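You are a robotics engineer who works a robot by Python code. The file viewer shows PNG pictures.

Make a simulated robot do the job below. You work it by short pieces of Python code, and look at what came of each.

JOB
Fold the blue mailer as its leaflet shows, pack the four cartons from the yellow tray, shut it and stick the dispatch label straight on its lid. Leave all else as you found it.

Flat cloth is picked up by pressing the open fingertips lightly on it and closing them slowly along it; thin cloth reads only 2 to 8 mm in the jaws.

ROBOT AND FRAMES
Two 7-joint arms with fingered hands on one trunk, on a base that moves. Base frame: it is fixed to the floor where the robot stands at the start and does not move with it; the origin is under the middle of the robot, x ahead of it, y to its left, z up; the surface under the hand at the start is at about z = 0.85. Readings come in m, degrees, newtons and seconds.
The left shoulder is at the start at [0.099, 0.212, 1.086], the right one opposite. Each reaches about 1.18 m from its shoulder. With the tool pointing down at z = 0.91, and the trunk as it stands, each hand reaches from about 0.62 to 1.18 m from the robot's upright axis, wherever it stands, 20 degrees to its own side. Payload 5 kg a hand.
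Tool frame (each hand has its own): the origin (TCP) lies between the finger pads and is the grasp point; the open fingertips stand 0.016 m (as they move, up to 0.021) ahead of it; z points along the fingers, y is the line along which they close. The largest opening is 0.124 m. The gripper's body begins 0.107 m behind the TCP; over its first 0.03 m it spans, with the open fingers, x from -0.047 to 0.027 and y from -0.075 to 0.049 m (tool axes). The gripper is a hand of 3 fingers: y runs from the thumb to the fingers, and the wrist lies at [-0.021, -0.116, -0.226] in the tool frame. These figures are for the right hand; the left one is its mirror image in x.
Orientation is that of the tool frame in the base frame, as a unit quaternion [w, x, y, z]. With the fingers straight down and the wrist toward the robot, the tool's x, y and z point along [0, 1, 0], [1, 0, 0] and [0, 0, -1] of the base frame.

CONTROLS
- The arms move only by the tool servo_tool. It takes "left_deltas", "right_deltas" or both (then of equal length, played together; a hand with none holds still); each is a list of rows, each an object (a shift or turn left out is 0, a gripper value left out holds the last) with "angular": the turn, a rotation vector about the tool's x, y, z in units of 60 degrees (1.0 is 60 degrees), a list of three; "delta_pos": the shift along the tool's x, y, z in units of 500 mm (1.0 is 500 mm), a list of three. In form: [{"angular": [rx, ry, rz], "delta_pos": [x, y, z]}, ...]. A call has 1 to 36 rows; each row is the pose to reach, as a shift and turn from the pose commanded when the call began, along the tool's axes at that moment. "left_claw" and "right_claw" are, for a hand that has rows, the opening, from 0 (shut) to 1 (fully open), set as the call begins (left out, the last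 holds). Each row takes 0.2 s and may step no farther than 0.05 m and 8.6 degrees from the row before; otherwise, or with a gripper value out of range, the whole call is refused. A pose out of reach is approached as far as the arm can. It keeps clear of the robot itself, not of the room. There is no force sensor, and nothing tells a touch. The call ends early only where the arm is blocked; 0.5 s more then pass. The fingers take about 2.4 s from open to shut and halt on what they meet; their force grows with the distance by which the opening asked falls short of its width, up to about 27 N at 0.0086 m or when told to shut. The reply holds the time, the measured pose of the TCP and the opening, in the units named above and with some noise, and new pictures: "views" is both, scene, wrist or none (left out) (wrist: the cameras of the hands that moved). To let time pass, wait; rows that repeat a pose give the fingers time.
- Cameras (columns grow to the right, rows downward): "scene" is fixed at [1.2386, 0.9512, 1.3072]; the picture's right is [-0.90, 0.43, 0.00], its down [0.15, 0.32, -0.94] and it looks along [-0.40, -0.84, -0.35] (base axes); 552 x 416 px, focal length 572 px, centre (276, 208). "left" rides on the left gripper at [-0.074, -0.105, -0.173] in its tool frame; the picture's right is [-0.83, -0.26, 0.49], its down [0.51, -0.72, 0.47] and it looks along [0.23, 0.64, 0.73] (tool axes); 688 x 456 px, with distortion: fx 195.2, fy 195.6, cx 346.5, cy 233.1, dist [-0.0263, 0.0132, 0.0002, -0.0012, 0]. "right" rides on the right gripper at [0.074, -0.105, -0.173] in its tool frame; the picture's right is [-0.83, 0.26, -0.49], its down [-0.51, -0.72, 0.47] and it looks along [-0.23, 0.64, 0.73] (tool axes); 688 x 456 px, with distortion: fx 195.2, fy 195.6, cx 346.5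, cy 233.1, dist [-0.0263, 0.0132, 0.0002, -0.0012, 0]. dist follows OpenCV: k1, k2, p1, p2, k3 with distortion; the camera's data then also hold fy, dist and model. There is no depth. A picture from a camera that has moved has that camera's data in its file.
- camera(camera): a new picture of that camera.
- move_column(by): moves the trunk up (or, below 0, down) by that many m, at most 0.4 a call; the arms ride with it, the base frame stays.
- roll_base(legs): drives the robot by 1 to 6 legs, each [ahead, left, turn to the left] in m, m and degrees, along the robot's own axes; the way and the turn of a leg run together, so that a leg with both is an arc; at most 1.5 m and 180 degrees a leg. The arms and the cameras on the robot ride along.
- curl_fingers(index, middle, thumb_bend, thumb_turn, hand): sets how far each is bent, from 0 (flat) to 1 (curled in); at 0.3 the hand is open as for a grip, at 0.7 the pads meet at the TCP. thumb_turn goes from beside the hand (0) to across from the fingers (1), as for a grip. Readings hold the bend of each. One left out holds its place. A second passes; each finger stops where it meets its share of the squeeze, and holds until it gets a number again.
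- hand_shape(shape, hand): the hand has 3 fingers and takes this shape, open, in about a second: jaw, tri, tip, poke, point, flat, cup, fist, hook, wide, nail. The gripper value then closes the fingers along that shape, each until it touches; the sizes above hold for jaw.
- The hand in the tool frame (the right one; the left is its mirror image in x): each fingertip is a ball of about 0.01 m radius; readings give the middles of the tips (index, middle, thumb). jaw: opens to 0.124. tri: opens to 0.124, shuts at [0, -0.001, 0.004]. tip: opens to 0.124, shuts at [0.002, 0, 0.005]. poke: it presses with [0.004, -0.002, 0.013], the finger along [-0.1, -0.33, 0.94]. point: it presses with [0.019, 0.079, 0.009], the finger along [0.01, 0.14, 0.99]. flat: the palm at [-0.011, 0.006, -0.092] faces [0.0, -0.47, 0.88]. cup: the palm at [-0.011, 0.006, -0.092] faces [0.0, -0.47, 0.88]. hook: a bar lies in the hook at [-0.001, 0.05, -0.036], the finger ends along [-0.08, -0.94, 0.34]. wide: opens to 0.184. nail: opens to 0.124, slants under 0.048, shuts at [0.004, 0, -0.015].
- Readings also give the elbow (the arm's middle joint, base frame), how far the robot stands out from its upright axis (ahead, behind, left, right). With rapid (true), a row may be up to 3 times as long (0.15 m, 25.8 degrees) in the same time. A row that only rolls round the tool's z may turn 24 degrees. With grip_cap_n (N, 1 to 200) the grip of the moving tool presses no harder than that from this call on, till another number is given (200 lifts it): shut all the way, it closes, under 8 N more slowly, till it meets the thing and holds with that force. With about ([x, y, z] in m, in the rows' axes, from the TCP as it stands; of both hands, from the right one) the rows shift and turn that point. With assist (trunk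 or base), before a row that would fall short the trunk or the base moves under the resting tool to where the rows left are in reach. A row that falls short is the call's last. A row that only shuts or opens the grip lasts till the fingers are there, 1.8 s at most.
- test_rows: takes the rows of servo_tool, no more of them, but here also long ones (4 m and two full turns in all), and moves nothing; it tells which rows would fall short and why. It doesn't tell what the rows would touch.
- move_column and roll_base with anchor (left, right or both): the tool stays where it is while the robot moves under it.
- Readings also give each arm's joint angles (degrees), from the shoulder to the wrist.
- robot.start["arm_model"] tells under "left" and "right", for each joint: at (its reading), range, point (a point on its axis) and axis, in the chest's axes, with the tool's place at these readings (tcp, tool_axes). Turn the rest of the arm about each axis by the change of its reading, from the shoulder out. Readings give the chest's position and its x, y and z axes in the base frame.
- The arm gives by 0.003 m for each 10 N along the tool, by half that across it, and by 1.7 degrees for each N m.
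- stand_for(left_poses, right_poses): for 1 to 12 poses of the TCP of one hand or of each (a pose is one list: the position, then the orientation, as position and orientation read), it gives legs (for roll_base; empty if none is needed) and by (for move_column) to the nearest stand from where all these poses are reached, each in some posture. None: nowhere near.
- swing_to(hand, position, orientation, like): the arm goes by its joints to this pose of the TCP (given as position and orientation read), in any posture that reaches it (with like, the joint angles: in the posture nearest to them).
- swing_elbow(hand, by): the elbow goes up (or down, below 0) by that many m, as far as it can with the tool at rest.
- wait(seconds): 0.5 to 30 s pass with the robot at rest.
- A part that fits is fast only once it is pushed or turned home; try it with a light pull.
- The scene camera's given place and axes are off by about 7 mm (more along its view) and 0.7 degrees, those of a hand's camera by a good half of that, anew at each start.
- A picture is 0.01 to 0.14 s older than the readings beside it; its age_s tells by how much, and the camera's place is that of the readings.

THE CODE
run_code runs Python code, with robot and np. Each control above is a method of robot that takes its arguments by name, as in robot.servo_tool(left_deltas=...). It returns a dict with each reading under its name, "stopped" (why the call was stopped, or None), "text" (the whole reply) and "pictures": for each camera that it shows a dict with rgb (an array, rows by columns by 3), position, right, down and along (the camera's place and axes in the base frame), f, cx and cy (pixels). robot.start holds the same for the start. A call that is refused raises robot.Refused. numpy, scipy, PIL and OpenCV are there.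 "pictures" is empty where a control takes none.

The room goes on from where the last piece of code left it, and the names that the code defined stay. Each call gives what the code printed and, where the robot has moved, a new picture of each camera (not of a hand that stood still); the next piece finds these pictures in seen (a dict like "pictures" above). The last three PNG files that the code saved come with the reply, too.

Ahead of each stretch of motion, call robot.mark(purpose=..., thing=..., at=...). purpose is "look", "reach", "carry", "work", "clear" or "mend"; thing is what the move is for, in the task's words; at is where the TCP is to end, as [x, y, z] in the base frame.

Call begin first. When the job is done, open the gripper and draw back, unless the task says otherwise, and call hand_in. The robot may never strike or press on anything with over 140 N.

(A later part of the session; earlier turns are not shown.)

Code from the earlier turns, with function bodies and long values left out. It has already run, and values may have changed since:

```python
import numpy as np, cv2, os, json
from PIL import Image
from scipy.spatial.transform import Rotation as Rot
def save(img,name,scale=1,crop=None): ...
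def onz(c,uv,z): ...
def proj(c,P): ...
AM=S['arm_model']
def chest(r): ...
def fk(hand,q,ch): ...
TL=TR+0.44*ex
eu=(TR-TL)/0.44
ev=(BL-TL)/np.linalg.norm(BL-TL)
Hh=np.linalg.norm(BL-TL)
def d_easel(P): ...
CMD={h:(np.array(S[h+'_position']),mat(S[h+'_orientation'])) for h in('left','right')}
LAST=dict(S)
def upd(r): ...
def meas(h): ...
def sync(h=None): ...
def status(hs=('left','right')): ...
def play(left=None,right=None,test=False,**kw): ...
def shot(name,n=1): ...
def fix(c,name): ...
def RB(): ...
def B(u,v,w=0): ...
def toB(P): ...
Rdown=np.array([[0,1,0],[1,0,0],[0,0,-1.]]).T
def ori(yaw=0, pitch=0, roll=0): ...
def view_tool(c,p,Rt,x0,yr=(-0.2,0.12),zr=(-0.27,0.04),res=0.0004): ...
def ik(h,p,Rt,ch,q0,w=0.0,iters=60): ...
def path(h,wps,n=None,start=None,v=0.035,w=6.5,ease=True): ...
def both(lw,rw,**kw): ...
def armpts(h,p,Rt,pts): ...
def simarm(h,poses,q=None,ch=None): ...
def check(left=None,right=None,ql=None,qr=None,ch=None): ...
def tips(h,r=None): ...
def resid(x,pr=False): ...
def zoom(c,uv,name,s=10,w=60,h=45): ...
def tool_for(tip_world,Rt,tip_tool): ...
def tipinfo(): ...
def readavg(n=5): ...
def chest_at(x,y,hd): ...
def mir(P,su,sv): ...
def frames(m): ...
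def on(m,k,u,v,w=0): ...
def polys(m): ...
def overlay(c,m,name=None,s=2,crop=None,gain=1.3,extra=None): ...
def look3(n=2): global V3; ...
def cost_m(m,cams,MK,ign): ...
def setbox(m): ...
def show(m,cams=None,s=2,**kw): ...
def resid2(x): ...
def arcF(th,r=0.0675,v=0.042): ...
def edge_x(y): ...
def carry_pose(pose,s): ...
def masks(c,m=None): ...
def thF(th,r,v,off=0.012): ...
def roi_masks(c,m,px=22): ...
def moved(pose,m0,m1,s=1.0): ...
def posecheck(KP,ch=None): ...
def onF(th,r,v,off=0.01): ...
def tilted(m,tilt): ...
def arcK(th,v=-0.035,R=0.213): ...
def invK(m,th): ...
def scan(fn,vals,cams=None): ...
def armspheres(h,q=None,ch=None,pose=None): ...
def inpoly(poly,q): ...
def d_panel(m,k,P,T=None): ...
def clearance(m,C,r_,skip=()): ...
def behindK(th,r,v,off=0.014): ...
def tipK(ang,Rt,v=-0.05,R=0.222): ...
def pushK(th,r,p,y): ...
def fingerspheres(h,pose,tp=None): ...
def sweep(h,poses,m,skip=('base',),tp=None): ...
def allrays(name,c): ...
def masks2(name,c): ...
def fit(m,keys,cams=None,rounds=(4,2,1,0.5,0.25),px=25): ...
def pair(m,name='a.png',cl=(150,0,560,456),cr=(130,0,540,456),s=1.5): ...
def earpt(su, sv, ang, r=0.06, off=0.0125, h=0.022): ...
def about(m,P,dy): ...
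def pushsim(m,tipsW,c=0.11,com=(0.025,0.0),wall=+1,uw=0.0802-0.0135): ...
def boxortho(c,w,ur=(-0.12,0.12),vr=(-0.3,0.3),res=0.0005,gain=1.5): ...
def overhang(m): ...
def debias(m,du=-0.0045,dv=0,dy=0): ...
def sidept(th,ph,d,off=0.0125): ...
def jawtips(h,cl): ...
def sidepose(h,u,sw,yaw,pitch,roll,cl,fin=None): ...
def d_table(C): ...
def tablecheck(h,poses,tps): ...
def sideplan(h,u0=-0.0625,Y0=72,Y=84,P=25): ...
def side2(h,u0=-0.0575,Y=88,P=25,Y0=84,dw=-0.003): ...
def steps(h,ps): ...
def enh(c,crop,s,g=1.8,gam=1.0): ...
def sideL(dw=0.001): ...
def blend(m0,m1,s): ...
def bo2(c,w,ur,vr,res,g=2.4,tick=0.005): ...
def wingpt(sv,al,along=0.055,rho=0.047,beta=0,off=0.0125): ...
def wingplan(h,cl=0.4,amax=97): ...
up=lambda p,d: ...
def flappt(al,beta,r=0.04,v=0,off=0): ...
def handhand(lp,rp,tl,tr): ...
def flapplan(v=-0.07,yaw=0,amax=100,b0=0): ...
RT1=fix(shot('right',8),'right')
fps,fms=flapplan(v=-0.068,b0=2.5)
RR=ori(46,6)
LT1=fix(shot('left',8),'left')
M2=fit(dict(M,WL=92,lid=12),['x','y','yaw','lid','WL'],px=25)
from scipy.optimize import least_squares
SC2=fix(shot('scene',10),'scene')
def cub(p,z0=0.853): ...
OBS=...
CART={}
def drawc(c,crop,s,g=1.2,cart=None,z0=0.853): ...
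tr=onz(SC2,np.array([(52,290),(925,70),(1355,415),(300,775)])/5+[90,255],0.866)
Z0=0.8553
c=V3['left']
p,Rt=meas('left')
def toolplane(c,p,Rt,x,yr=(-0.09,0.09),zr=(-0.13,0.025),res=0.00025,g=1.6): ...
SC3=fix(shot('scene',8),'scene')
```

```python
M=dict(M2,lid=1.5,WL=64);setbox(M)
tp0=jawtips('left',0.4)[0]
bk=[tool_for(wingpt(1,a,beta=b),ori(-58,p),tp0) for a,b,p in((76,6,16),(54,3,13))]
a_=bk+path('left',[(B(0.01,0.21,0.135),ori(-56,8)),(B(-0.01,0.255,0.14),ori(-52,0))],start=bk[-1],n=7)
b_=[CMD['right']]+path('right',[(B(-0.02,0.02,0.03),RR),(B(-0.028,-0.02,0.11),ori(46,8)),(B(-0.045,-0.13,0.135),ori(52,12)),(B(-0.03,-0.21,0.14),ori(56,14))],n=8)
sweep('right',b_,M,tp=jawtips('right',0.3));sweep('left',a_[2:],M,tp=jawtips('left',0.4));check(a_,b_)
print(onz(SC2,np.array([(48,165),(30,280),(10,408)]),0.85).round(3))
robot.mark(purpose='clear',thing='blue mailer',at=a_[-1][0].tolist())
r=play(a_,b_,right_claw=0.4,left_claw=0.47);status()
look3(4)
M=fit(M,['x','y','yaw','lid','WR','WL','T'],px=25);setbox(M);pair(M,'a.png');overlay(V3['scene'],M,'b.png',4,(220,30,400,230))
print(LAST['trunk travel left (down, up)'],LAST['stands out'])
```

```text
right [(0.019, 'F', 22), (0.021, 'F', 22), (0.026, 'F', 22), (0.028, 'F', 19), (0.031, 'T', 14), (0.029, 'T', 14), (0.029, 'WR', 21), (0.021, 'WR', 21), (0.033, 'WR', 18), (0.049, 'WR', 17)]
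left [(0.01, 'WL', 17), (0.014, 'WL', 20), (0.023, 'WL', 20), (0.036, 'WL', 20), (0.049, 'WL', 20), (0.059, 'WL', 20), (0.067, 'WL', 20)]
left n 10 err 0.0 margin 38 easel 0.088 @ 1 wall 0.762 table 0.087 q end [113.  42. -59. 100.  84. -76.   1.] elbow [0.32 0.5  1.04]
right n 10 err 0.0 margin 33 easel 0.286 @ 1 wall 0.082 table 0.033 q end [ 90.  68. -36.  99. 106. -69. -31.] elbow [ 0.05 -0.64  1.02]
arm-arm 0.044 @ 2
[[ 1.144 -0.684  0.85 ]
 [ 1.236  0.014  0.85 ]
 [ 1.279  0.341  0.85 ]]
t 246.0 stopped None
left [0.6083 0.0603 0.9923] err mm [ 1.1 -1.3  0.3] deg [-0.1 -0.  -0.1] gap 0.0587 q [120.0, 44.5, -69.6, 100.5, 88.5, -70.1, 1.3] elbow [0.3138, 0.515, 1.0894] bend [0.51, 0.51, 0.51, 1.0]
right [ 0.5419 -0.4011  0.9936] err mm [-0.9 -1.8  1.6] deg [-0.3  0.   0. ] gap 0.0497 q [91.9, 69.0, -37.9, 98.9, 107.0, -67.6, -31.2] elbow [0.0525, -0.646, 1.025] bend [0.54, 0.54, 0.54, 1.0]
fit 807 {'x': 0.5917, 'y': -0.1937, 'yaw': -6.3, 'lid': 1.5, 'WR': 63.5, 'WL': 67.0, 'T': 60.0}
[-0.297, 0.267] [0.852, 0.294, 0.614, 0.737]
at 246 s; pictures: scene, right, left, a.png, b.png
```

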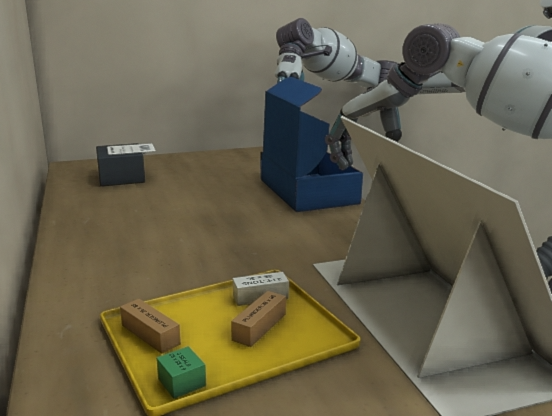

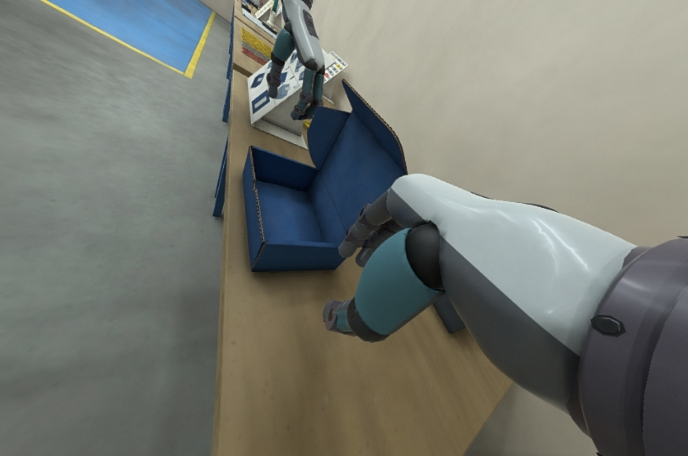

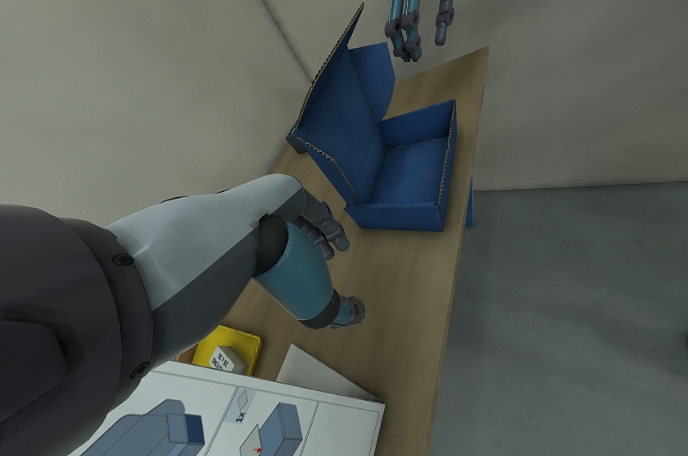

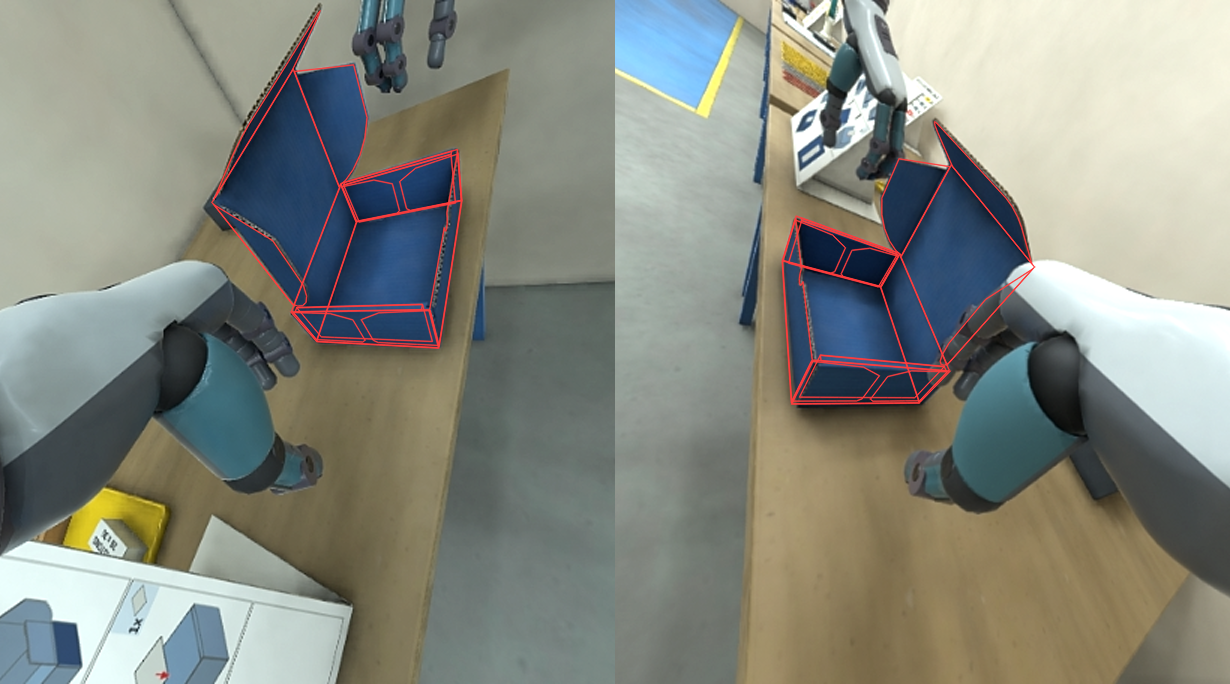

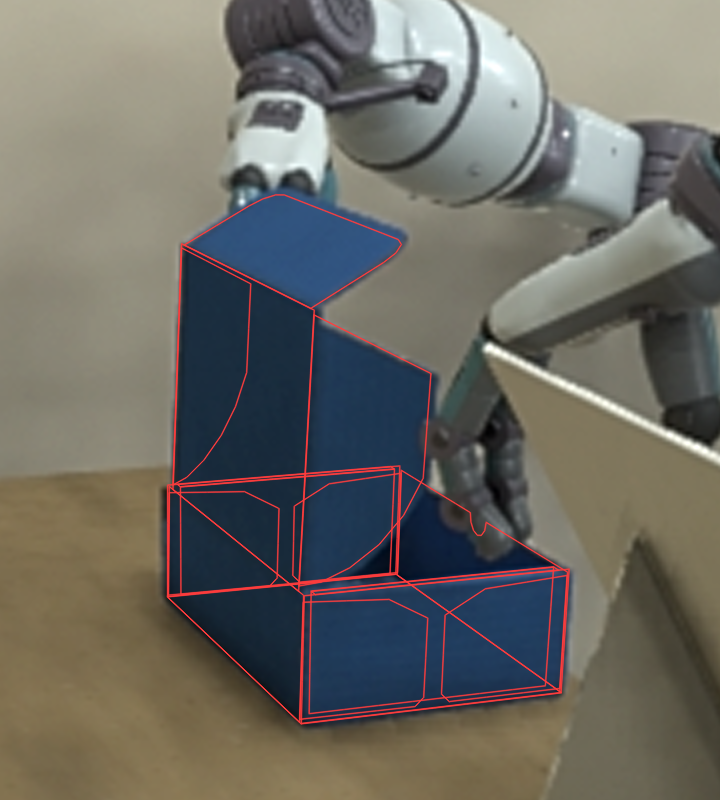

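```python
CH0=chest(LAST);BASE0=list(LAST['robot x, y, heading'])
robot.mark(purpose='reach',thing='cartons in the yellow tray',at=(CMD['left'][0]+[0,0,0.25]).tolist())
r=robot.move_column(by=0.25);upd(r);sync();status();print(r['text'])
```

```text
t 249.6 stopped None
left [0.6102 0.0607 1.2388] err mm [0. 0. 0.] deg [0. 0. 0.] gap 0.0587 q [83.9, 32.8, -50.3, 87.0, 77.7, -81.7, -8.4] elbow [0.276, 0.4399, 1.2623] bend [0.51, 0.51, 0.51, 1.0]
right [ 0.5463 -0.4011  1.2421] err mm [0. 0. 0.] deg [0. 0. 0.] gap 0.0497 q [65.7, 52.9, -25.2, 86.6, 93.9, -79.7, -34.0] elbow [0.0675, -0.5836, 1.2174] bend [0.54, 0.54, 0.54, 1.0]
t: 249.6
left_position: [0.6102, 0.0607, 1.2388]
left_orientation: [0.001, 0.96, 0.28, 0.001]
left_finger_gap: 0.0587
left_shape: jaw
left_bend: [0.51, 0.51, 0.51, 1.0]
left_fingertips: [[-0.0074, 0.0383, 0.0047], [0.0156, 0.0384, 0.0048], [0.0, -0.0404, 0.0038]]
left_joint angles: [83.9, 32.8, -50.3, 87.0, 77.7, -81.7, -8.4]
left_elbow: [0.276, 0.4399, 1.2623]
right_position: [0.5463, -0.4011, 1.2421]
right_orientation: [0.041, 0.335, 0.935, 0.112]
right_finger_gap: 0.0497
right_shape: jaw
right_bend: [0.54, 0.54, 0.54, 1.0]
right_fingertips: [[0.0095, 0.0344, 0.0043], [-0.0147, 0.0343, 0.005], [0.0009, -0.0363, 0.0046]]
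right_joint angles: [65.7, 52.9, -25.2, 86.6, 93.9, -79.7, -34.0]
right_elbow: [0.0675, -0.5836, 1.2174]
trunk travel left (down, up): [-0.547, 0.017]
robot x, y, heading: [-0.1787, 0.0231, -3.4]
stands out: [0.854, 0.26, 0.545, 0.676]
chest position: [-0.1742, 0.0193, 1.3673]
chest axes: [[0.9799, -0.0621, -0.1896], [0.0633, 0.998, 0.0001], [0.1892, -0.0121, 0.9819]]
at 250 s; pictures: scene, right, left
```

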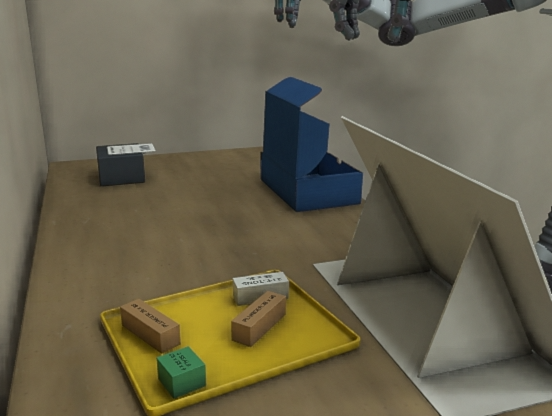

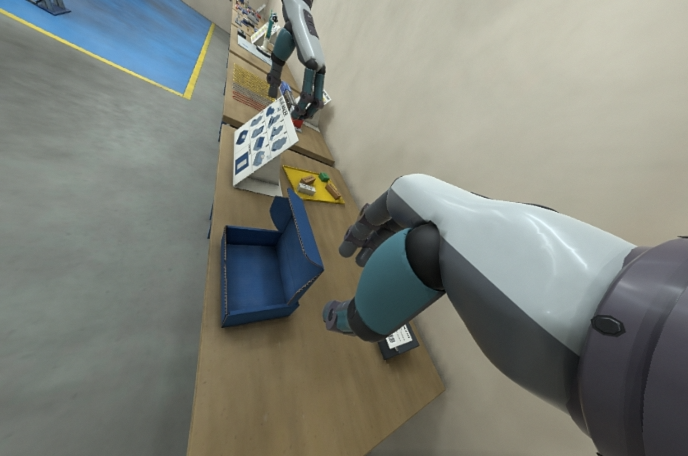

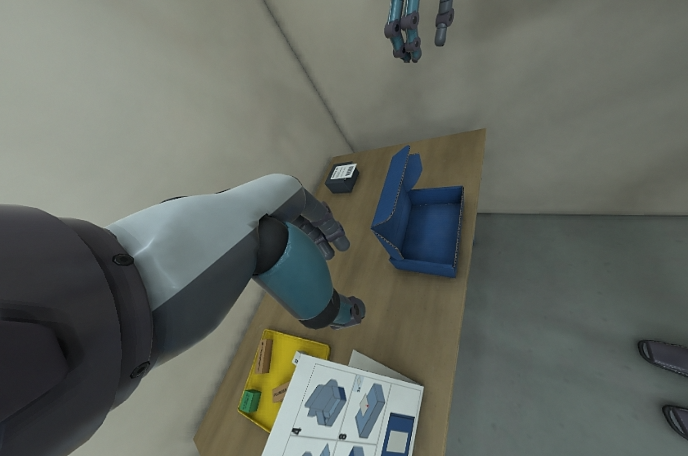

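```python
def oriW(yaw,pitch=0,roll=0): return Rot.from_euler('ZXY',[yaw,0,0],degrees=True).as_matrix()@Rot.from_euler('XY',[roll,-pitch],degrees=True).as_matrix()@Rdown
PICK={'B':(-55.1,),'C':(-99.0,),'D':(9.3,),'A':(20.7,)}
def pickpose(k,dz=0,pitch=0,z=0.8785): return (np.array([*CART[k][:2],z+dz]),oriW(PICK[k][0],pitch))
def armdense(h,q,ch):
    p,Rt,pts,ax=fk(h,q,ch);C,r_=armspheres(h,q,ch,(p,Rt))
    ex=[pts[1]+(pts[3]-pts[1])*s for s in(0.3,0.5,0.7,0.85)]+[(C[i]+C[i+1])/2 for i in range(7)]
    return np.r_[C,ex],np.r_[r_,[0.06]*4,(r_[:7]+r_[1:8])/2],pts
def nullwalk(h,p,Rt,ch,q0,n=40,st=4.0):
    q,e,pts,mg=ik(h,p,Rt,ch,q0,0.3,100);q,e,pts,mg=ik(h,p,Rt,ch,q,0,20);out=[]
    if e>0.002: return []
    for sg in(-1,1):
        qq=q.copy();prev=None;L=[]
        for i in range(n):
            t,Rc,pts,ax=fk(h,qq,ch);J=np.r_[np.cross(ax,t-pts).T,ax.T*0.3];nv=np.linalg.svd(J)[2][-1]
            if prev is None:
                dz=(fk(h,qq+nv,ch)[2][3]-pts[3])[2];nv=nv*np.sign(dz)*sg
            elif nv@prev<0: nv=-nv
            prev=nv;qq,e,pts,mg=ik(h,p,Rt,ch,qq+nv*st,0,5)
            if e>0.002 or mg<3: break
            L.append(qq.copy())
        out=L[::-1]+[q] if sg<0 else out+L
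    return out
q0=LAST['left_joint angles']
for bx,by,hd in((0.2,0.0,-3.4),(0.27,0.0,-3.4),(0.27,0.02,-10),(0.32,0.0,-8)):
    ch=chest_at(bx,by,hd);print('base',bx,by,hd)
    for k in PICK:
        p,Rt=pickpose(k);W=nullwalk('left',p,Rt,ch,q0);row=[]
        for q in W[::7]:
            C,r_,pts=armdense('left',q,ch);rg=np.array(AM['left']['range'])
            row.append('%.2f:%d/%d'%(pts[3][2],1000*(d_easel(C)-r_).min(),np.minimum(q-rg[:,0],rg[:,1]-q).min()))
        print(' ',k,' '.join(row))
```

```text
base 0.2 0.0 -3.4
  B 1.02:-40/8 0.98:-45/10 0.97:-53/16 0.98:-61/25 1.03:-66/37 1.09:-57/49 1.15:-59/59 1.21:-45/62 1.26:-28/56 1.31:-11/36 1.35:4/19 1.39:17/6
  C 0.99:-40/3 1.02:-51/13 1.07:-49/24 1.13:-55/35 1.19:-35/44 1.25:-10/43 1.30:13/30 1.35:34/15
  D 1.08:-41/12 1.03:-49/19 1.01:-47/30 1.01:-44/41 1.05:-50/49 1.10:-48/55 1.16:-51/61 1.22:-21/67 1.28:5/46 1.33:30/25 1.38:54/4
  A 1.07:13/3 1.02:-21/12 1.00:-43/23 1.01:-45/35 1.04:-35/42 1.10:-42/45 1.16:-32/50 1.22:2/56 1.29:38/39 1.35:68/19
base 0.27 0.0 -3.4
  B 0.97:-44/3 0.94:-41/7 0.94:-47/15 0.97:-59/27 1.03:-66/40 1.10:-56/50 1.17:-59/50 1.22:-41/50 1.27:-24/50 1.32:-9/36 1.36:6/18 1.40:20/4
  C 0.97:-40/4 1.01:-46/16 1.08:-45/29 1.14:-55/40 1.20:-28/50 1.26:-1/46 1.31:22/34 1.37:44/16
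  D 1.02:-31/10 0.98:-39/20 0.96:-48/33 0.98:-37/41 1.03:-45/46 1.10:-45/53 1.17:-45/59 1.23:-15/60 1.28:11/47 1.34:35/26 1.39:60/6
  A 1.01:28/3 0.97:-23/15 0.96:-37/28 0.98:-46/35 1.03:-46/37 1.10:-35/41 1.17:-27/46 1.23:17/52 1.30:54/37 1.37:83/16
base 0.27 0.02 -10
  B 0.95:-45/3 0.93:-42/8 0.93:-50/18 0.98:-61/31 1.05:-64/45 1.13:-58/45 1.20:-48/45 1.25:-33/45 1.28:-20/45 1.32:-8/40 1.35:4/20 1.39:19/3
  C 0.96:-39/4 1.00:-41/17 1.07:-45/31 1.14:-51/42 1.20:-27/50 1.25:-1/49 1.30:20/41 1.35:39/23 1.39:59/6
  D 0.99:-48/15 0.96:-39/26 0.95:-45/37 0.99:-40/41 1.05:-47/46 1.12:-45/53 1.19:-33/55 1.24:-7/55 1.29:15/50 1.33:36/29 1.38:58/8
  A 1.00:32/4 0.96:-25/16 0.95:-30/29 0.97:-44/33 1.02:-39/35 1.09:-43/39 1.16:-32/44 1.22:10/49 1.28:50/45 1.34:79/24 1.41:103/4
base 0.32 0.0 -8
  B 0.92:-48/3 0.92:-44/12 0.95:-54/25 1.02:-64/39 1.11:-55/40 1.19:-53/40 1.24:-35/40 1.27:-23/40 1.30:-13/40 1.33:-3/32 1.36:9/12
  C 0.95:-42/4 1.00:-41/18 1.08:-45/32 1.15:-48/44 1.21:-22/44 1.26:1/44 1.30:21/43 1.35:39/23 1.39:60/5
  D 0.97:-34/15 0.94:-52/27 0.94:-48/35 0.98:-39/40 1.05:-48/47 1.13:-46/48 1.20:-29/48 1.24:-4/48 1.29:17/48 1.33:36/30 1.38:57/9
  A 0.98:46/4 0.94:-30/17 0.93:-42/31 0.96:-37/31 1.02:-44/33 1.09:-46/38 1.16:-34/43 1.22:11/46 1.28:53/45 1.34:82/25 1.41:107/5
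at 250 s; pictures: none, as the robot has not moved
```

```python
def fingers2(h,pose,cl):
    p,Rt=pose;sg=1 if h=='right' else -1;y=0.0105+0.0612*cl;d=y-0.035;P=[];r=[]
    for x in(0.009*sg,-0.016*sg):
        for q,rr in(((y,0.005),0.01),((0.053+0.87*d,-0.008),0.0105),((0.059+0.7*d,-0.025),0.011),((0.064+0.55*d,-0.042),0.012),((0.053+0.27*d,-0.07),0.012),((0.042,-0.098),0.015)): P.append([x,*q]);r.append(rr)
    for q,rr in(((-y,0.003),0.01),((-0.046-0.8*d,-0.02),0.012),((-0.048-0.6*d,-0.045),0.012),((-0.048-0.4*d,-0.07),0.016)): P.append([0,*q]);r.append(rr)
    return np.array(P)@Rt.T+p,np.array(r)
def d_cub(C,pose,dims):
    q=np.abs((C-pose[0])@pose[1])-np.array(dims)/2;return np.linalg.norm(np.maximum(q,0),axis=1)+np.minimum(q.max(1),0)
def Rz_(a): return Rot.from_euler('z',a,degrees=True).as_matrix()
CP={k:(np.array([p[0],p[1],Z0+p[5]/2]),Rz_(PICK[k][0]+90)) for k,p in CART.items()};DIM={k:p[3:6] for k,p in CART.items()}
# grip: offset along the carton's long axis (= the tool's x), roll
GR={'C':(-0.017,0),'A':(-0.02,0),'D':(0,0),'B':(0.012,-14)}
def grip(k,cp):
    off,rl=GR[k];Rt=cp[1]@Rz_(-90)@oriW(0,0,0)@Rot.from_euler('y',rl,degrees=True).as_matrix()
    return (cp[0]+cp[1]@[off,0,0.0085],Rt)
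def placed(k,u,v,yaw,w=0): return (B(u,v,w-0.001+DIM[k][2]/2),RB()@Rz_(yaw+90))
def layout(): return {'C':placed('C',-0.002,0.043,-86),'A':placed('A',-0.002,-0.018,-86),'D':placed('D',-0.006,-0.071,0),'B':placed('B',-0.004,0.012,2,0.0305)}
PL=layout();ch=chest_at(0.24,0.0,-3.4)
order='CADB'
for i,k in enumerate(order):
    g=grip(k,CP[k]);W=nullwalk('left',*g,ch,q0);row=[]
    for q in W[-32::4]:
        C,r_,pts=armdense('left',q,ch);rg=np.array(AM['left']['range'])
        row.append('%.2f:%d/%d'%(pts[3][2],1000*(d_easel(C)-r_).min(),np.minimum(q-rg[:,0],rg[:,1]-q).min()))
    cl=(DIM[k][1]+0.014)/0.124;F,rf=fingers2('left',g,cl)
    print(k,'wrist',(g[0]+g[1]@[0.021,-0.116,-0.226]).round(3),' '.join(row),'| neighbours',{j:round(float((d_cub(F,CP[j],DIM[j])-rf).min()),3) for j in order[i+1:]})
    g=grip(k,PL[k]);W=nullwalk('left',*g,ch,q0);q=W[-12];C,r_,pts=armdense('left',q,ch);F,rf=fingers2('left',g,(DIM[k][1]+0.007)/0.124)
    print('   place',toB(g[0]).round(3),q.round(),pts[3].round(2),clearance(M,np.r_[C,F],np.r_[r_,rf],('base',)),'F',clearance(M,F,rf,('base',)),{j:round(float((d_cub(F,PL[j],DIM[j])-rf).min()),3) for j in order[:i]})
```

```text
C wrist [0.934 0.349 1.105] 1.17:-52/44 1.20:-36/49 1.24:-21/49 1.27:-8/43 1.30:3/37 1.33:16/29 1.36:29/19 1.39:41/9 | neighbours {'A': 0.152, 'D': 0.173, 'B': 0.003}
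   place [-0.019  0.042  0.023] [ 105.   15. -134.  126.   24.  -26.   62.] [0.75 0.28 1.38] (-0.014, 'WL', 9) F (0.012, 'IL', 14) {}
A wrist [0.986 0.227 1.105] 1.11:-36/43 1.15:-36/46 1.18:-14/49 1.22:12/53 1.26:36/48 1.30:58/36 1.34:76/24 1.37:91/13 | neighbours {'D': 0.082, 'B': 0.104}
   place [-0.022 -0.019  0.023] [ 107.    6. -134.  122.   22.  -26.   71.] [0.76 0.2  1.39] (-0.026, 'T', 0) F (0.018, 'IR', 3) {'C': 0.002}
D wrist [0.968 0.388 1.105] 1.14:-53/57 1.17:-44/61 1.21:-26/64 1.24:-9/62 1.27:5/50 1.30:20/37 1.34:34/25 1.37:48/13 | neighbours {'B': 0.051}
   place [-0.006 -0.071  0.023] [  14.   -5.  -64.  117.  -31. -101.   49.] [0.32 0.13 0.89] (0.01, 'K', 37) F (0.01, 'K', 9) {'C': 0.074, 'A': 0.014}
B wrist [0.953 0.458 1.093] 1.16:-62/51 1.19:-52/56 1.22:-38/50 1.25:-25/43 1.27:-15/36 1.30:-4/28 1.32:5/20 1.35:16/11 | neighbours {}
   place [-0.004  0.024  0.053] [  78.   17. -112.  133.   17.  -95.  125.] [0.71 0.29 1.17] (0.01, 'lid', 31) F (0.01, 'lid', 3) {'C': 0.006, 'A': 0.016, 'D': 0.058}
at 250 s; pictures: none, as the robot has not moved
```

```python
PICKR={'B':124.9,'C':81.0,'D':9.3,'A':20.7}
CPR={k:(CP[k][0],Rz_(PICKR[k]+90)) for k in CP}
def gripR(k,cp,off=0): return (cp[0]+cp[1]@[off,0,0.0085],cp[1]@Rz_(-90)@oriW(0))
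qr0=LAST['right_joint angles'];rg=np.array(AM['right']['range'])
def scanpose(g,ch,step=8,h='right'):
    W=nullwalk(h,*g,ch,qr0);row=[]
    for q in W[::step]:
        C,r_,pts=armdense(h,q,ch)
        row.append('%.2f:%d,%d/%d'%(pts[3][2],1000*(d_easel(C)-r_).min(),1000*clearance(M,C,r_,('base',))[0],np.minimum(q-rg[:,0],rg[:,1]-q).min()))
    q,e,pts,mg=ik(h,*g,ch,qr0,0.3,200)
    return ' '.join(row)+'  || mid %s %.3f'%(pts[3].round(2),e)
for bx,by,hd in((0.25,0.15,20),(0.24,0.2,10)):
    ch=chest_at(bx,by,hd);print('base',bx,by,hd)
    for k in PICKR: print(' ',k,scanpose(gripR(k,CPR[k]),ch))
    for nm,g in (('p1',(B(-0.022,-0.043,0.023),ori(86))),('p2',(B(-0.022,0.018,0.023),ori(86))),('pD',(B(-0.006,0.07,0.023),ori(0))),('top',(B(-0.006,-0.012,0.053),ori(0)))): print(' ',nm,scanpose(g,ch))
```

```text
base 0.25 0.15 20
  B 1.00:35,44/3 1.02:102,-19/14 1.07:127,-31/26 1.14:147,30/39 1.21:161,90/50 1.28:171,143/34 1.34:178,189/15  || mid [ 0.76 -0.12  1.14] 0.000
  C 0.96:-21,157/4 0.92:38,42/12 0.93:79,-67/22 0.98:86,-40/36 1.06:86,-69/43 1.14:86,9/43 1.22:86,94/43 1.30:86,151/36 1.38:86,188/14 1.42:86,205/3  || mid [ 0.69 -0.27  1.12] 0.000
  D 1.01:-41,170/4 1.00:-25,91/18 1.02:40,23/30 1.08:74,16/39 1.16:98,61/45 1.24:116,123/45 1.33:128,188/26 1.40:133,235/4  || mid [ 0.76 -0.04  1.12] 0.000
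  A 1.01:-49,169/3 0.97:10,83/17 0.98:81,-26/32 1.03:106,-67/44 1.10:126,-7/50 1.18:142,68/58 1.27:154,130/45 1.35:163,188/22  || mid [ 0.74 -0.16  1.12] 0.000
  p1 1.20:366,-9/4 1.32:366,-9/14 1.40:366,-9/14 1.45:366,-9/14 1.48:366,-9/14  || mid [ 0.33 -0.52  1.44] 0.000
  p2 1.17:305,-25/4 1.29:305,-25/8 1.38:305,-25/9 1.43:305,-25/9 1.46:305,-25/9 1.47:305,-25/9  || mid [ 0.41 -0.51  1.45] 0.000
  pD   || mid [ 0.52 -0.49  1.36] 0.080
  top   || mid [ 0.48 -0.49  1.48] 0.073
base 0.24 0.2 10
  B 1.02:5,77/3 1.04:69,8/12 1.08:102,-26/24 1.14:124,8/35 1.22:141,81/46 1.28:153,143/30 1.34:161,190/9  || mid [ 0.72 -0.08  1.15] 0.000
  C 0.96:-26,168/4 0.94:31,56/12 0.95:70,-46/23 1.00:86,-43/36 1.08:86,-58/49 1.16:86,3/49 1.25:86,93/49 1.32:86,154/29 1.39:86,179/13 1.42:86,193/5  || mid [ 0.64 -0.23  1.11] 0.000
  D 1.02:-42,190/3 1.02:-25,105/16 1.05:21,37/27 1.11:50,24/34 1.19:82,74/38 1.27:104,150/36 1.35:115,214/17  || mid [ 0.72 -0.02  1.13] 0.000
  A 1.01:-49,178/4 0.99:10,79/18 1.01:72,-23/31 1.06:95,-68/43 1.14:114,-6/50 1.22:128,81/52 1.31:140,153/32 1.38:148,213/10  || mid [ 0.7  -0.12  1.12] 0.000
  p1 1.08:366,-9/3 1.20:366,-9/6 1.31:366,-9/14 1.38:366,-9/21 1.42:366,-9/21 1.45:366,-9/21 1.48:366,-9/9  || mid [ 0.29 -0.48  1.42] 0.000
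  p2 1.25:305,-25/3 1.34:305,-25/15 1.38:305,-25/16 1.41:305,-25/16 1.44:305,-25/16 1.46:305,-25/16  || mid [ 0.34 -0.48  1.42] 0.000
  pD   || mid [ 0.4  -0.48  1.37] 0.025
  top   || mid [ 0.35 -0.47  1.47] 0.003
at 250 s; pictures: none, as the robot has not moved
```

```python
def simq(h,poses,q,ch,w=0.0):
    q=np.array(q,float);out=[]
    for p,Rt in poses:
        if w: q,e,pts,mg=ik(h,p,Rt,ch,q,w,3)
        q,e,pts,mg=ik(h,p,Rt,ch,q,0.0,12);out.append((q,e,pts,mg,p,Rt))
    return out
for w in(0,0.02,0.06):
    print(w,simq('left',a_,[112.4,40.3,-66.8,101.1,84.9,-51.1,-2.1],CH0,w)[-1][0].round(),simq('right',b_,[94.1,51.3,-52.8,110.4,71.3,-64.8,6.0],CH0,w)[-1][0].round(),simq('right',fps,[106.1,42.3,-37.8,107.2,42.2,-92.8,39.8],CH0,w)[-1][0].round())
print('real [120 44.5 -69.6 100.5 88.5 -70.1 1.3] [91.9 69 -37.9 98.9 107 -67.6 -31.2] [59.2 38.3 -23.5 119.5 -63.7 -36 90.7]')
OFF={'B':0.026,'C':0.02,'D':0,'A':0}
for bx,by,hd in((0.26,0.30,0),(0.28,0.33,-12),(0.26,0.27,-15)):
    ch=chest_at(bx,by,hd);print('base',bx,by,hd)
    for k in PICKR: print(' ',k,scanpose(gripR(k,CPR[k],OFF[k]),ch))
    for nm,g in (('p1',(B(-0.038,-0.045,0.023),ori(78))),('p2',(B(-0.038,0.017,0.023),ori(78))),('pD',(B(-0.006,0.07,0.023),ori(0))),('top',(B(-0.012,-0.012,0.053),ori(5)))): print(' ',nm,scanpose(g,ch))
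```

```text
0 [120.  45. -70. 101.  89. -70.   1.] [ 92.  69. -38.  99. 107. -67. -31.] [ 59.  38. -24. 120. -64. -36.  91.]
0.02 [120.  45. -69. 101.  88. -70.   1.] [ 92.  69. -38.  99. 107. -67. -31.] [ 59.  38. -24. 120. -64. -36.  91.]
0.06 [118.  44. -67. 101.  88. -72.   1.] [ 92.  69. -38.  99. 107. -67. -31.] [ 59.  39. -24. 120. -64. -37.  91.]
real [120 44.5 -69.6 100.5 88.5 -70.1 1.3] [91.9 69 -37.9 98.9 107 -67.6 -31.2] [59.2 38.3 -23.5 119.5 -63.7 -36 90.7]
base 0.26 0.3 0
  B 1.01:26,62/3 1.05:71,-17/15 1.11:91,-30/27 1.19:110,31/40 1.26:125,111/39 1.33:137,183/20  || mid [ 0.68 -0.08  1.15] 0.000
  C 0.94:-31,173/3 0.93:20,68/12 0.96:57,-28/25 1.03:69,-50/39 1.11:69,-59/47 1.20:69,14/47 1.28:69,103/40 1.35:69,144/22 1.40:69,168/10  || mid [ 0.58 -0.19  1.11] 0.000
  D 1.00:-42,239/4 1.00:-34,139/17 1.04:4,55/28 1.11:32,35/35 1.20:68,82/38 1.29:98,170/35 1.37:112,249/14  || mid [0.69 0.01 1.12] 0.000
  A 1.00:-48,225/4 0.98:-15,121/18 1.01:55,18/32 1.07:78,-50/42 1.15:97,-15/48 1.23:113,77/50 1.32:127,165/28 1.40:139,237/7  || mid [ 0.66 -0.09  1.12] 0.000
  p1 1.04:369,17/4 1.15:369,17/4 1.27:369,17/8 1.34:369,17/21 1.39:369,17/30 1.42:369,17/26 1.45:369,17/16 1.48:369,17/3  || mid [ 0.22 -0.39  1.41] 0.000
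  p2 1.25:308,6/3 1.33:308,6/16 1.37:308,6/24 1.40:308,6/24 1.43:308,6/24 1.46:308,6/17  || mid [ 0.24 -0.39  1.41] 0.000
  pD 1.32:263,28/3 1.36:263,28/5 1.38:263,28/5 1.39:263,28/5 1.41:263,28/5 1.43:263,28/5 1.47:263,28/5 1.50:263,28/5  || mid [ 0.29 -0.39  1.41] 0.000
  top 1.14:354,32/5 1.26:354,32/9 1.34:354,32/9 1.40:354,32/9 1.44:354,32/9 1.47:354,32/9 1.50:354,32/9 1.53:354,32/9 1.56:354,32/9 1.57:354,32/6  || mid [ 0.23 -0.38  1.47] 0.000
base 0.28 0.33 -12
  B 1.03:16,72/4 1.07:58,1/16 1.13:80,-7/28 1.21:100,50/36 1.29:117,129/31 1.35:130,204/10  || mid [ 0.66 -0.05  1.15] 0.000
  C 0.95:-40,180/3 0.94:12,89/11 0.97:47,-3/24 1.04:69,-44/39 1.12:69,-57/51 1.21:69,25/51 1.30:69,108/34 1.37:69,146/19 1.41:69,168/9  || mid [ 0.56 -0.16  1.11] 0.000
  D 1.01:-40,217/4 1.02:-32,120/15 1.08:1,52/23 1.16:28,63/27 1.25:76,130/26 1.34:98,226/21  || mid [0.67 0.03 1.13] 0.000
  A 1.01:-49,212/3 1.00:-10,112/16 1.04:49,16/28 1.10:70,-19/36 1.19:90,18/39 1.28:108,112/37 1.36:123,206/16  || mid [ 0.64 -0.06  1.12] 0.000
  p1 1.33:369,17/5 1.34:369,17/27 1.35:369,17/36 1.36:369,17/36 1.37:369,17/36 1.38:369,17/32 1.42:369,17/21  || mid [ 0.18 -0.36  1.37] 0.000
  p2 1.34:308,6/5 1.34:308,6/27 1.35:308,6/29 1.35:308,6/29 1.35:308,6/29 1.36:308,6/29 1.39:308,6/29 1.45:308,6/15  || mid [ 0.18 -0.36  1.35] 0.000
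  pD 1.34:263,28/5 1.34:263,28/9 1.34:263,28/9 1.34:263,28/9 1.34:263,28/9 1.34:263,28/9 1.36:263,28/9 1.43:263,28/9 1.48:263,28/9 1.52:263,28/8  || mid [ 0.18 -0.36  1.34] 0.000
  top 1.29:354,32/3 1.34:354,32/14 1.37:354,32/14 1.40:354,32/14 1.42:354,32/14 1.45:354,32/14 1.48:354,32/14 1.51:354,32/14 1.55:354,32/14 1.57:354,32/7  || mid [ 0.16 -0.35  1.43] 0.000
base 0.26 0.27 -15
  B 1.05:-9,97/3 1.07:40,31/13 1.12:65,10/22 1.18:86,26/25 1.25:104,91/24 1.31:117,159/16  || mid [ 0.65 -0.04  1.16] 0.000
  C 0.97:-21,158/3 0.96:22,52/17 0.99:58,-7/29 1.06:69,-47/39 1.14:69,-36/44 1.23:69,52/44 1.32:69,122/29 1.38:69,153/16  || mid [ 0.56 -0.17  1.11] 0.000
  D 1.06:-44,138/3 1.09:-21,76/11 1.15:6,76/15 1.23:52,118/15 1.31:83,195/10  || mid [0.65 0.04 1.15] 0.000
  A 1.03:-38,141/3 1.04:27,52/14 1.09:57,-11/22 1.16:79,-8/27 1.24:98,70/27 1.32:111,158/23 1.38:120,238/3  || mid [ 0.64 -0.05  1.14] 0.000
  p1 0.95:369,17/3 1.04:369,17/22 1.16:369,17/31 1.26:369,17/31 1.30:369,17/31 1.31:369,17/31 1.32:369,17/31 1.34:369,17/31 1.35:369,17/13  || mid [ 0.13 -0.4   1.27] 0.000
  p2 0.93:308,6/4 1.02:308,6/24 1.14:308,6/25 1.24:308,6/25 1.28:308,6/25 1.30:308,6/25 1.32:308,6/25 1.33:308,6/25 1.36:308,6/6  || mid [ 0.14 -0.4   1.26] 0.000
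  pD 0.89:263,28/7 0.90:263,28/7 0.95:263,28/7 1.04:263,28/7 1.15:263,28/7 1.22:263,28/7 1.25:263,28/7 1.28:263,28/7 1.30:263,28/7 1.33:263,28/7  || mid [ 0.14 -0.4   1.23] 0.000
  top 1.34:354,32/5 1.34:354,32/10 1.34:354,32/10 1.35:354,32/10 1.35:354,32/10 1.35:354,32/10 1.38:354,32/10 1.45:354,32/10 1.50:354,32/10 1.54:354,32/10  || mid [ 0.13 -0.41  1.35] 0.000
at 250 s; pictures: none, as the robot has not moved
```

```python
import inspect
print(M);print(CART);print(CP);print(DIM);print(CPR);print(OFF,PICKR)
status()
print(LAST.keys())
```

```text
{'F': 90, 'K': 90.5, 'lid': 1.5, 'T': 60.0, 'eFL': 90, 'eKL': 90, 'WL': 67.0, 'SL': 90, 'IL': 180, 'eFR': 90, 'eKR': 90, 'WR': 63.5, 'SR': 90, 'IR': 180, 'x': 0.59175, 'y': np.float64(-0.19366826519446842), 'z': 0.852, 'yaw': -6.3, 'pitch': 0.0, 'roll': 0.0}
{'A': array([1.09485129e+00, 2.66883501e-01, 1.10650171e+02, 9.48796262e-02,
       3.09982789e-02, 3.05461742e-02]), 'B': array([ 9.48457920e-01,  3.13179138e-01, -1.45137267e+02,  9.76353261e-02,
        3.09656188e-02,  3.06737028e-02]), 'C': array([9.11486298e-01, 2.34854586e-01, 1.71017960e+02, 8.13210310e-02,
       3.22895935e-02, 3.00303382e-02]), 'D': array([1.08584180e+00, 3.86284603e-01, 9.93151485e+01, 4.51126808e-02,
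       4.25224514e-02, 3.03474221e-02])}
{'A': (array([1.09485129, 0.2668835 , 0.87057309]), array([[-0.35347484, -0.93544403,  0.        ],
       [ 0.93544403, -0.35347484,  0.        ],
       [ 0.        ,  0.        ,  1.        ]])), 'B': (array([0.94845792, 0.31317914, 0.87063685]), array([[ 0.82015188, -0.57214587,  0.        ],
       [ 0.57214587,  0.82015188,  0.        ],
       [ 0.        ,  0.        ,  1.        ]])), 'C': (array([0.9114863 , 0.23485459, 0.87031517]), array([[ 0.98768834,  0.15643447,  0.        ],
       [-0.15643447,  0.98768834, -0.        ],
       [-0.        ,  0.        ,  1.        ]])), 'D': (array([1.0858418 , 0.3862846 , 0.87047371]), array([[-0.16160382, -0.98685572,  0.        ],
       [ 0.98685572, -0.16160382,  0.        ],
       [ 0.        ,  0.        ,  1.        ]]))}
{'A': array([0.09487963, 0.03099828, 0.03054617]), 'B': array([0.09763533, 0.03096562, 0.0306737 ]), 'C': array([0.08132103, 0.03228959, 0.03003034]), 'D': array([0.04511268, 0.04252245, 0.03034742])}
{'A': (array([1.09485129, 0.2668835 , 0.87057309]), array([[-0.35347484, -0.93544403,  0.        ],
       [ 0.93544403, -0.35347484,  0.        ],
       [ 0.        ,  0.        ,  1.        ]])), 'B': (array([0.94845792, 0.31317914, 0.87063685]), array([[-0.82015188,  0.57214587,  0.        ],
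       [-0.57214587, -0.82015188,  0.        ],
       [ 0.        ,  0.        ,  1.        ]])), 'C': (array([0.9114863 , 0.23485459, 0.87031517]), array([[-0.98768834, -0.15643447,  0.        ],
       [ 0.15643447, -0.98768834,  0.        ],
       [ 0.        ,  0.        ,  1.        ]])), 'D': (array([1.0858418 , 0.3862846 , 0.87047371]), array([[-0.16160382, -0.98685572,  0.        ],
       [ 0.98685572, -0.16160382,  0.        ],
       [ 0.        ,  0.        ,  1.        ]]))}
{'B': 0.026, 'C': 0.02, 'D': 0, 'A': 0} {'B': 124.9, 'C': 81.0, 'D': 9.3, 'A': 20.7}
t 249.6 stopped None
left [0.6102 0.0607 1.2388] err mm [0. 0. 0.] deg [0. 0. 0.] gap 0.0587 q [83.9, 32.8, -50.3, 87.0, 77.7, -81.7, -8.4] elbow [0.276, 0.4399, 1.2623] bend [0.51, 0.51, 0.51, 1.0]
right [ 0.5463 -0.4011  1.2421] err mm [0. 0. 0.] deg [0. 0. 0.] gap 0.0497 q [65.7, 52.9, -25.2, 86.6, 93.9, -79.7, -34.0] elbow [0.0675, -0.5836, 1.2174] bend [0.54, 0.54, 0.54, 1.0]
dict_keys(['stopped', 'text', 't', 'left_position', 'left_orientation', 'left_finger_gap', 'left_shape', 'left_bend', 'left_fingertips', 'left_joint angles', 'left_elbow', 'right_position', 'right_orientation', 'right_finger_gap', 'right_shape', 'right_bend', 'right_fingertips', 'right_joint angles', 'right_elbow', 'trunk travel left (down, up)', 'robot x, y, heading', 'stands out', 'chest position', 'chest axes', 'pictures', 'arm_model', "left joints allow a turn about the tool's z of", "right joints allow a turn about the tool's z of"])
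at 250 s; pictures: none, as the robot has not moved
```

```python
look3(2)
save(V3['scene']['rgb'],'a.png',2);save(V3['left']['rgb'],'b.png',1.5);save(V3['right']['rgb'],'c.png',1.5)
print(LAST['robot x, y, heading'],LAST['stands out'],LAST['trunk travel left (down, up)'])
```

```text
[-0.1787, 0.0231, -3.4] [0.854, 0.26, 0.545, 0.676] [-0.547, 0.017]
at 250 s; pictures: a.png, b.png, c.png
```

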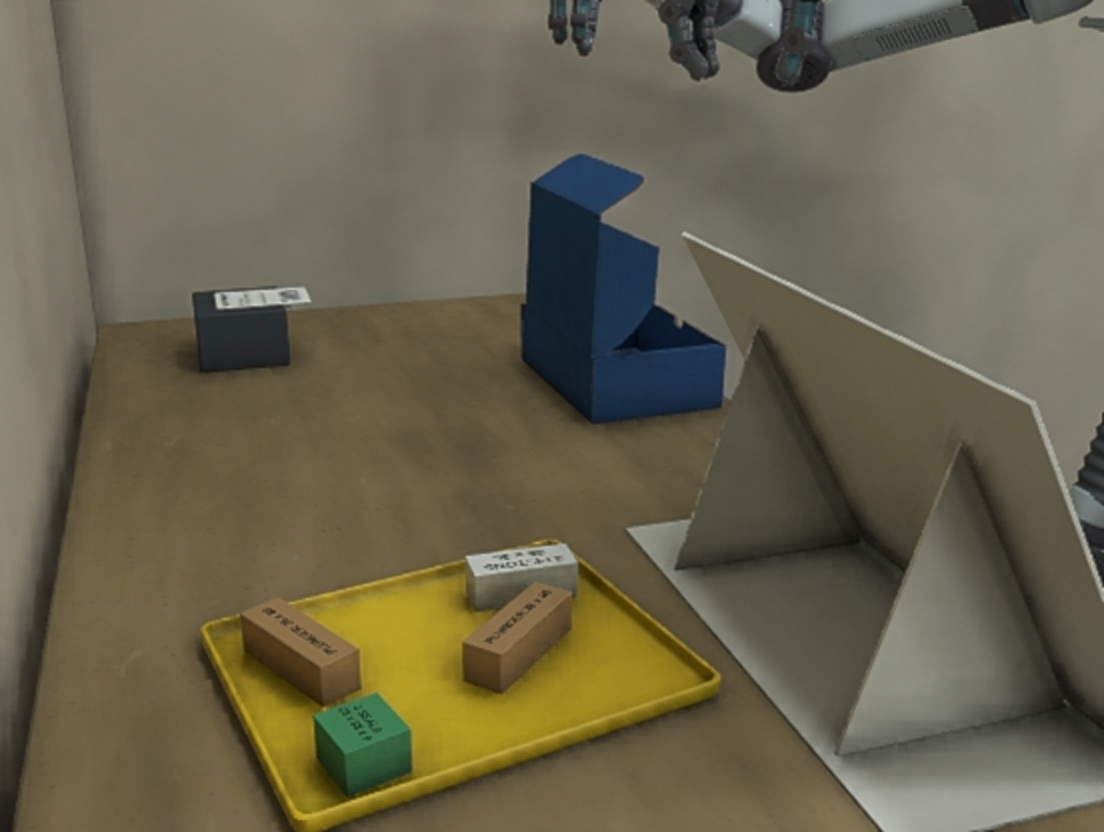

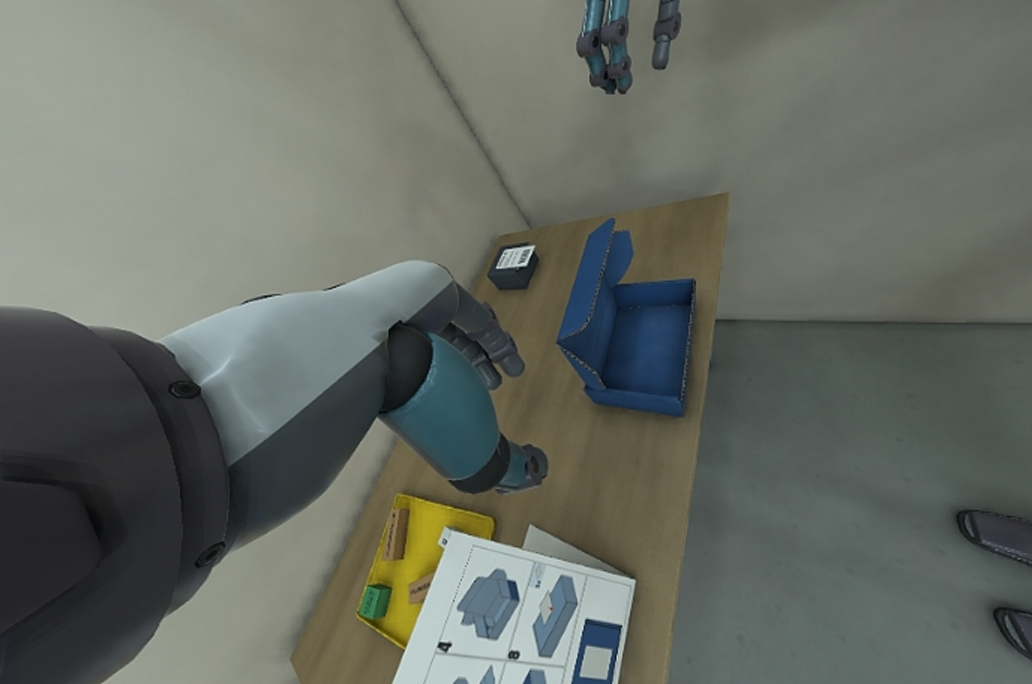

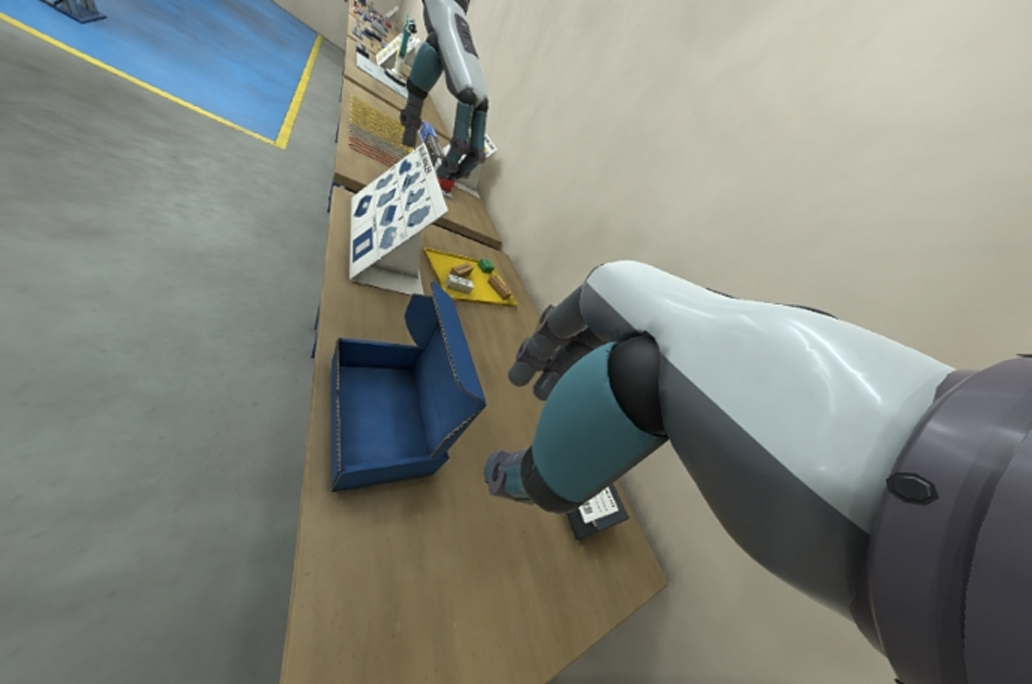

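```python
c=V3['left']
for z in(0.0,0.1,0.2,0.3,0.5): print(z,onz(c,[[957/1.5,520/1.5],[995/1.5,618/1.5]],z).round(3).tolist())
save(enh(c,(480,200,688,456),4,1.6),'a.png')
c=V3['right']
save(enh(c,(120,60,300,330),4,1.6),'b.png')
print(robot.start['text'][:3000])
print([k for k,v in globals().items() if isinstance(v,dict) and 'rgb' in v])
```

```text
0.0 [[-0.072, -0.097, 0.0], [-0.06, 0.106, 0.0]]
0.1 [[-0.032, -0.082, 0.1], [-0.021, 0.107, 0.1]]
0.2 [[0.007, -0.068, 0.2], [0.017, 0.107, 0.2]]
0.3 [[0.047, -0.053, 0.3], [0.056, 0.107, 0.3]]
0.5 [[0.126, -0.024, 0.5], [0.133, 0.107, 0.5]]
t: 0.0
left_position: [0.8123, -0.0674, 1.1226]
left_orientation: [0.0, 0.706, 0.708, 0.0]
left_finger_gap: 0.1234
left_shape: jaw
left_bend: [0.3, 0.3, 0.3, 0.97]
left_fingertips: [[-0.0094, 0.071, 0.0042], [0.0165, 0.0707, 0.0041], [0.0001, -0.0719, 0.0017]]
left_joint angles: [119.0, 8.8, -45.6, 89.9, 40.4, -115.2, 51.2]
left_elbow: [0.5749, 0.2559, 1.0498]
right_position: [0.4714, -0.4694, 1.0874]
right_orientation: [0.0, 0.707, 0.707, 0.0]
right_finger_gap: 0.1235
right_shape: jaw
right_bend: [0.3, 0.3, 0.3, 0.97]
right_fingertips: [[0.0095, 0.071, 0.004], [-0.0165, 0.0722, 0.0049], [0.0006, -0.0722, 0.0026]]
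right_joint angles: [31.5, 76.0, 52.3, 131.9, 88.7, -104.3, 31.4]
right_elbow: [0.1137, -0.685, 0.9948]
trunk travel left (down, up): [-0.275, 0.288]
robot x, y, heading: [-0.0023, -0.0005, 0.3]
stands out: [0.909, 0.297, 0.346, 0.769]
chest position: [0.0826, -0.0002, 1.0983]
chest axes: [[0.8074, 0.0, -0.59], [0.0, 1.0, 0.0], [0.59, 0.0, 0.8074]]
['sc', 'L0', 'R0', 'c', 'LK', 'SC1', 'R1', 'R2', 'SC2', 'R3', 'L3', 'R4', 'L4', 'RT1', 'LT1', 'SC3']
at 250 s; pictures: a.png, b.png
```

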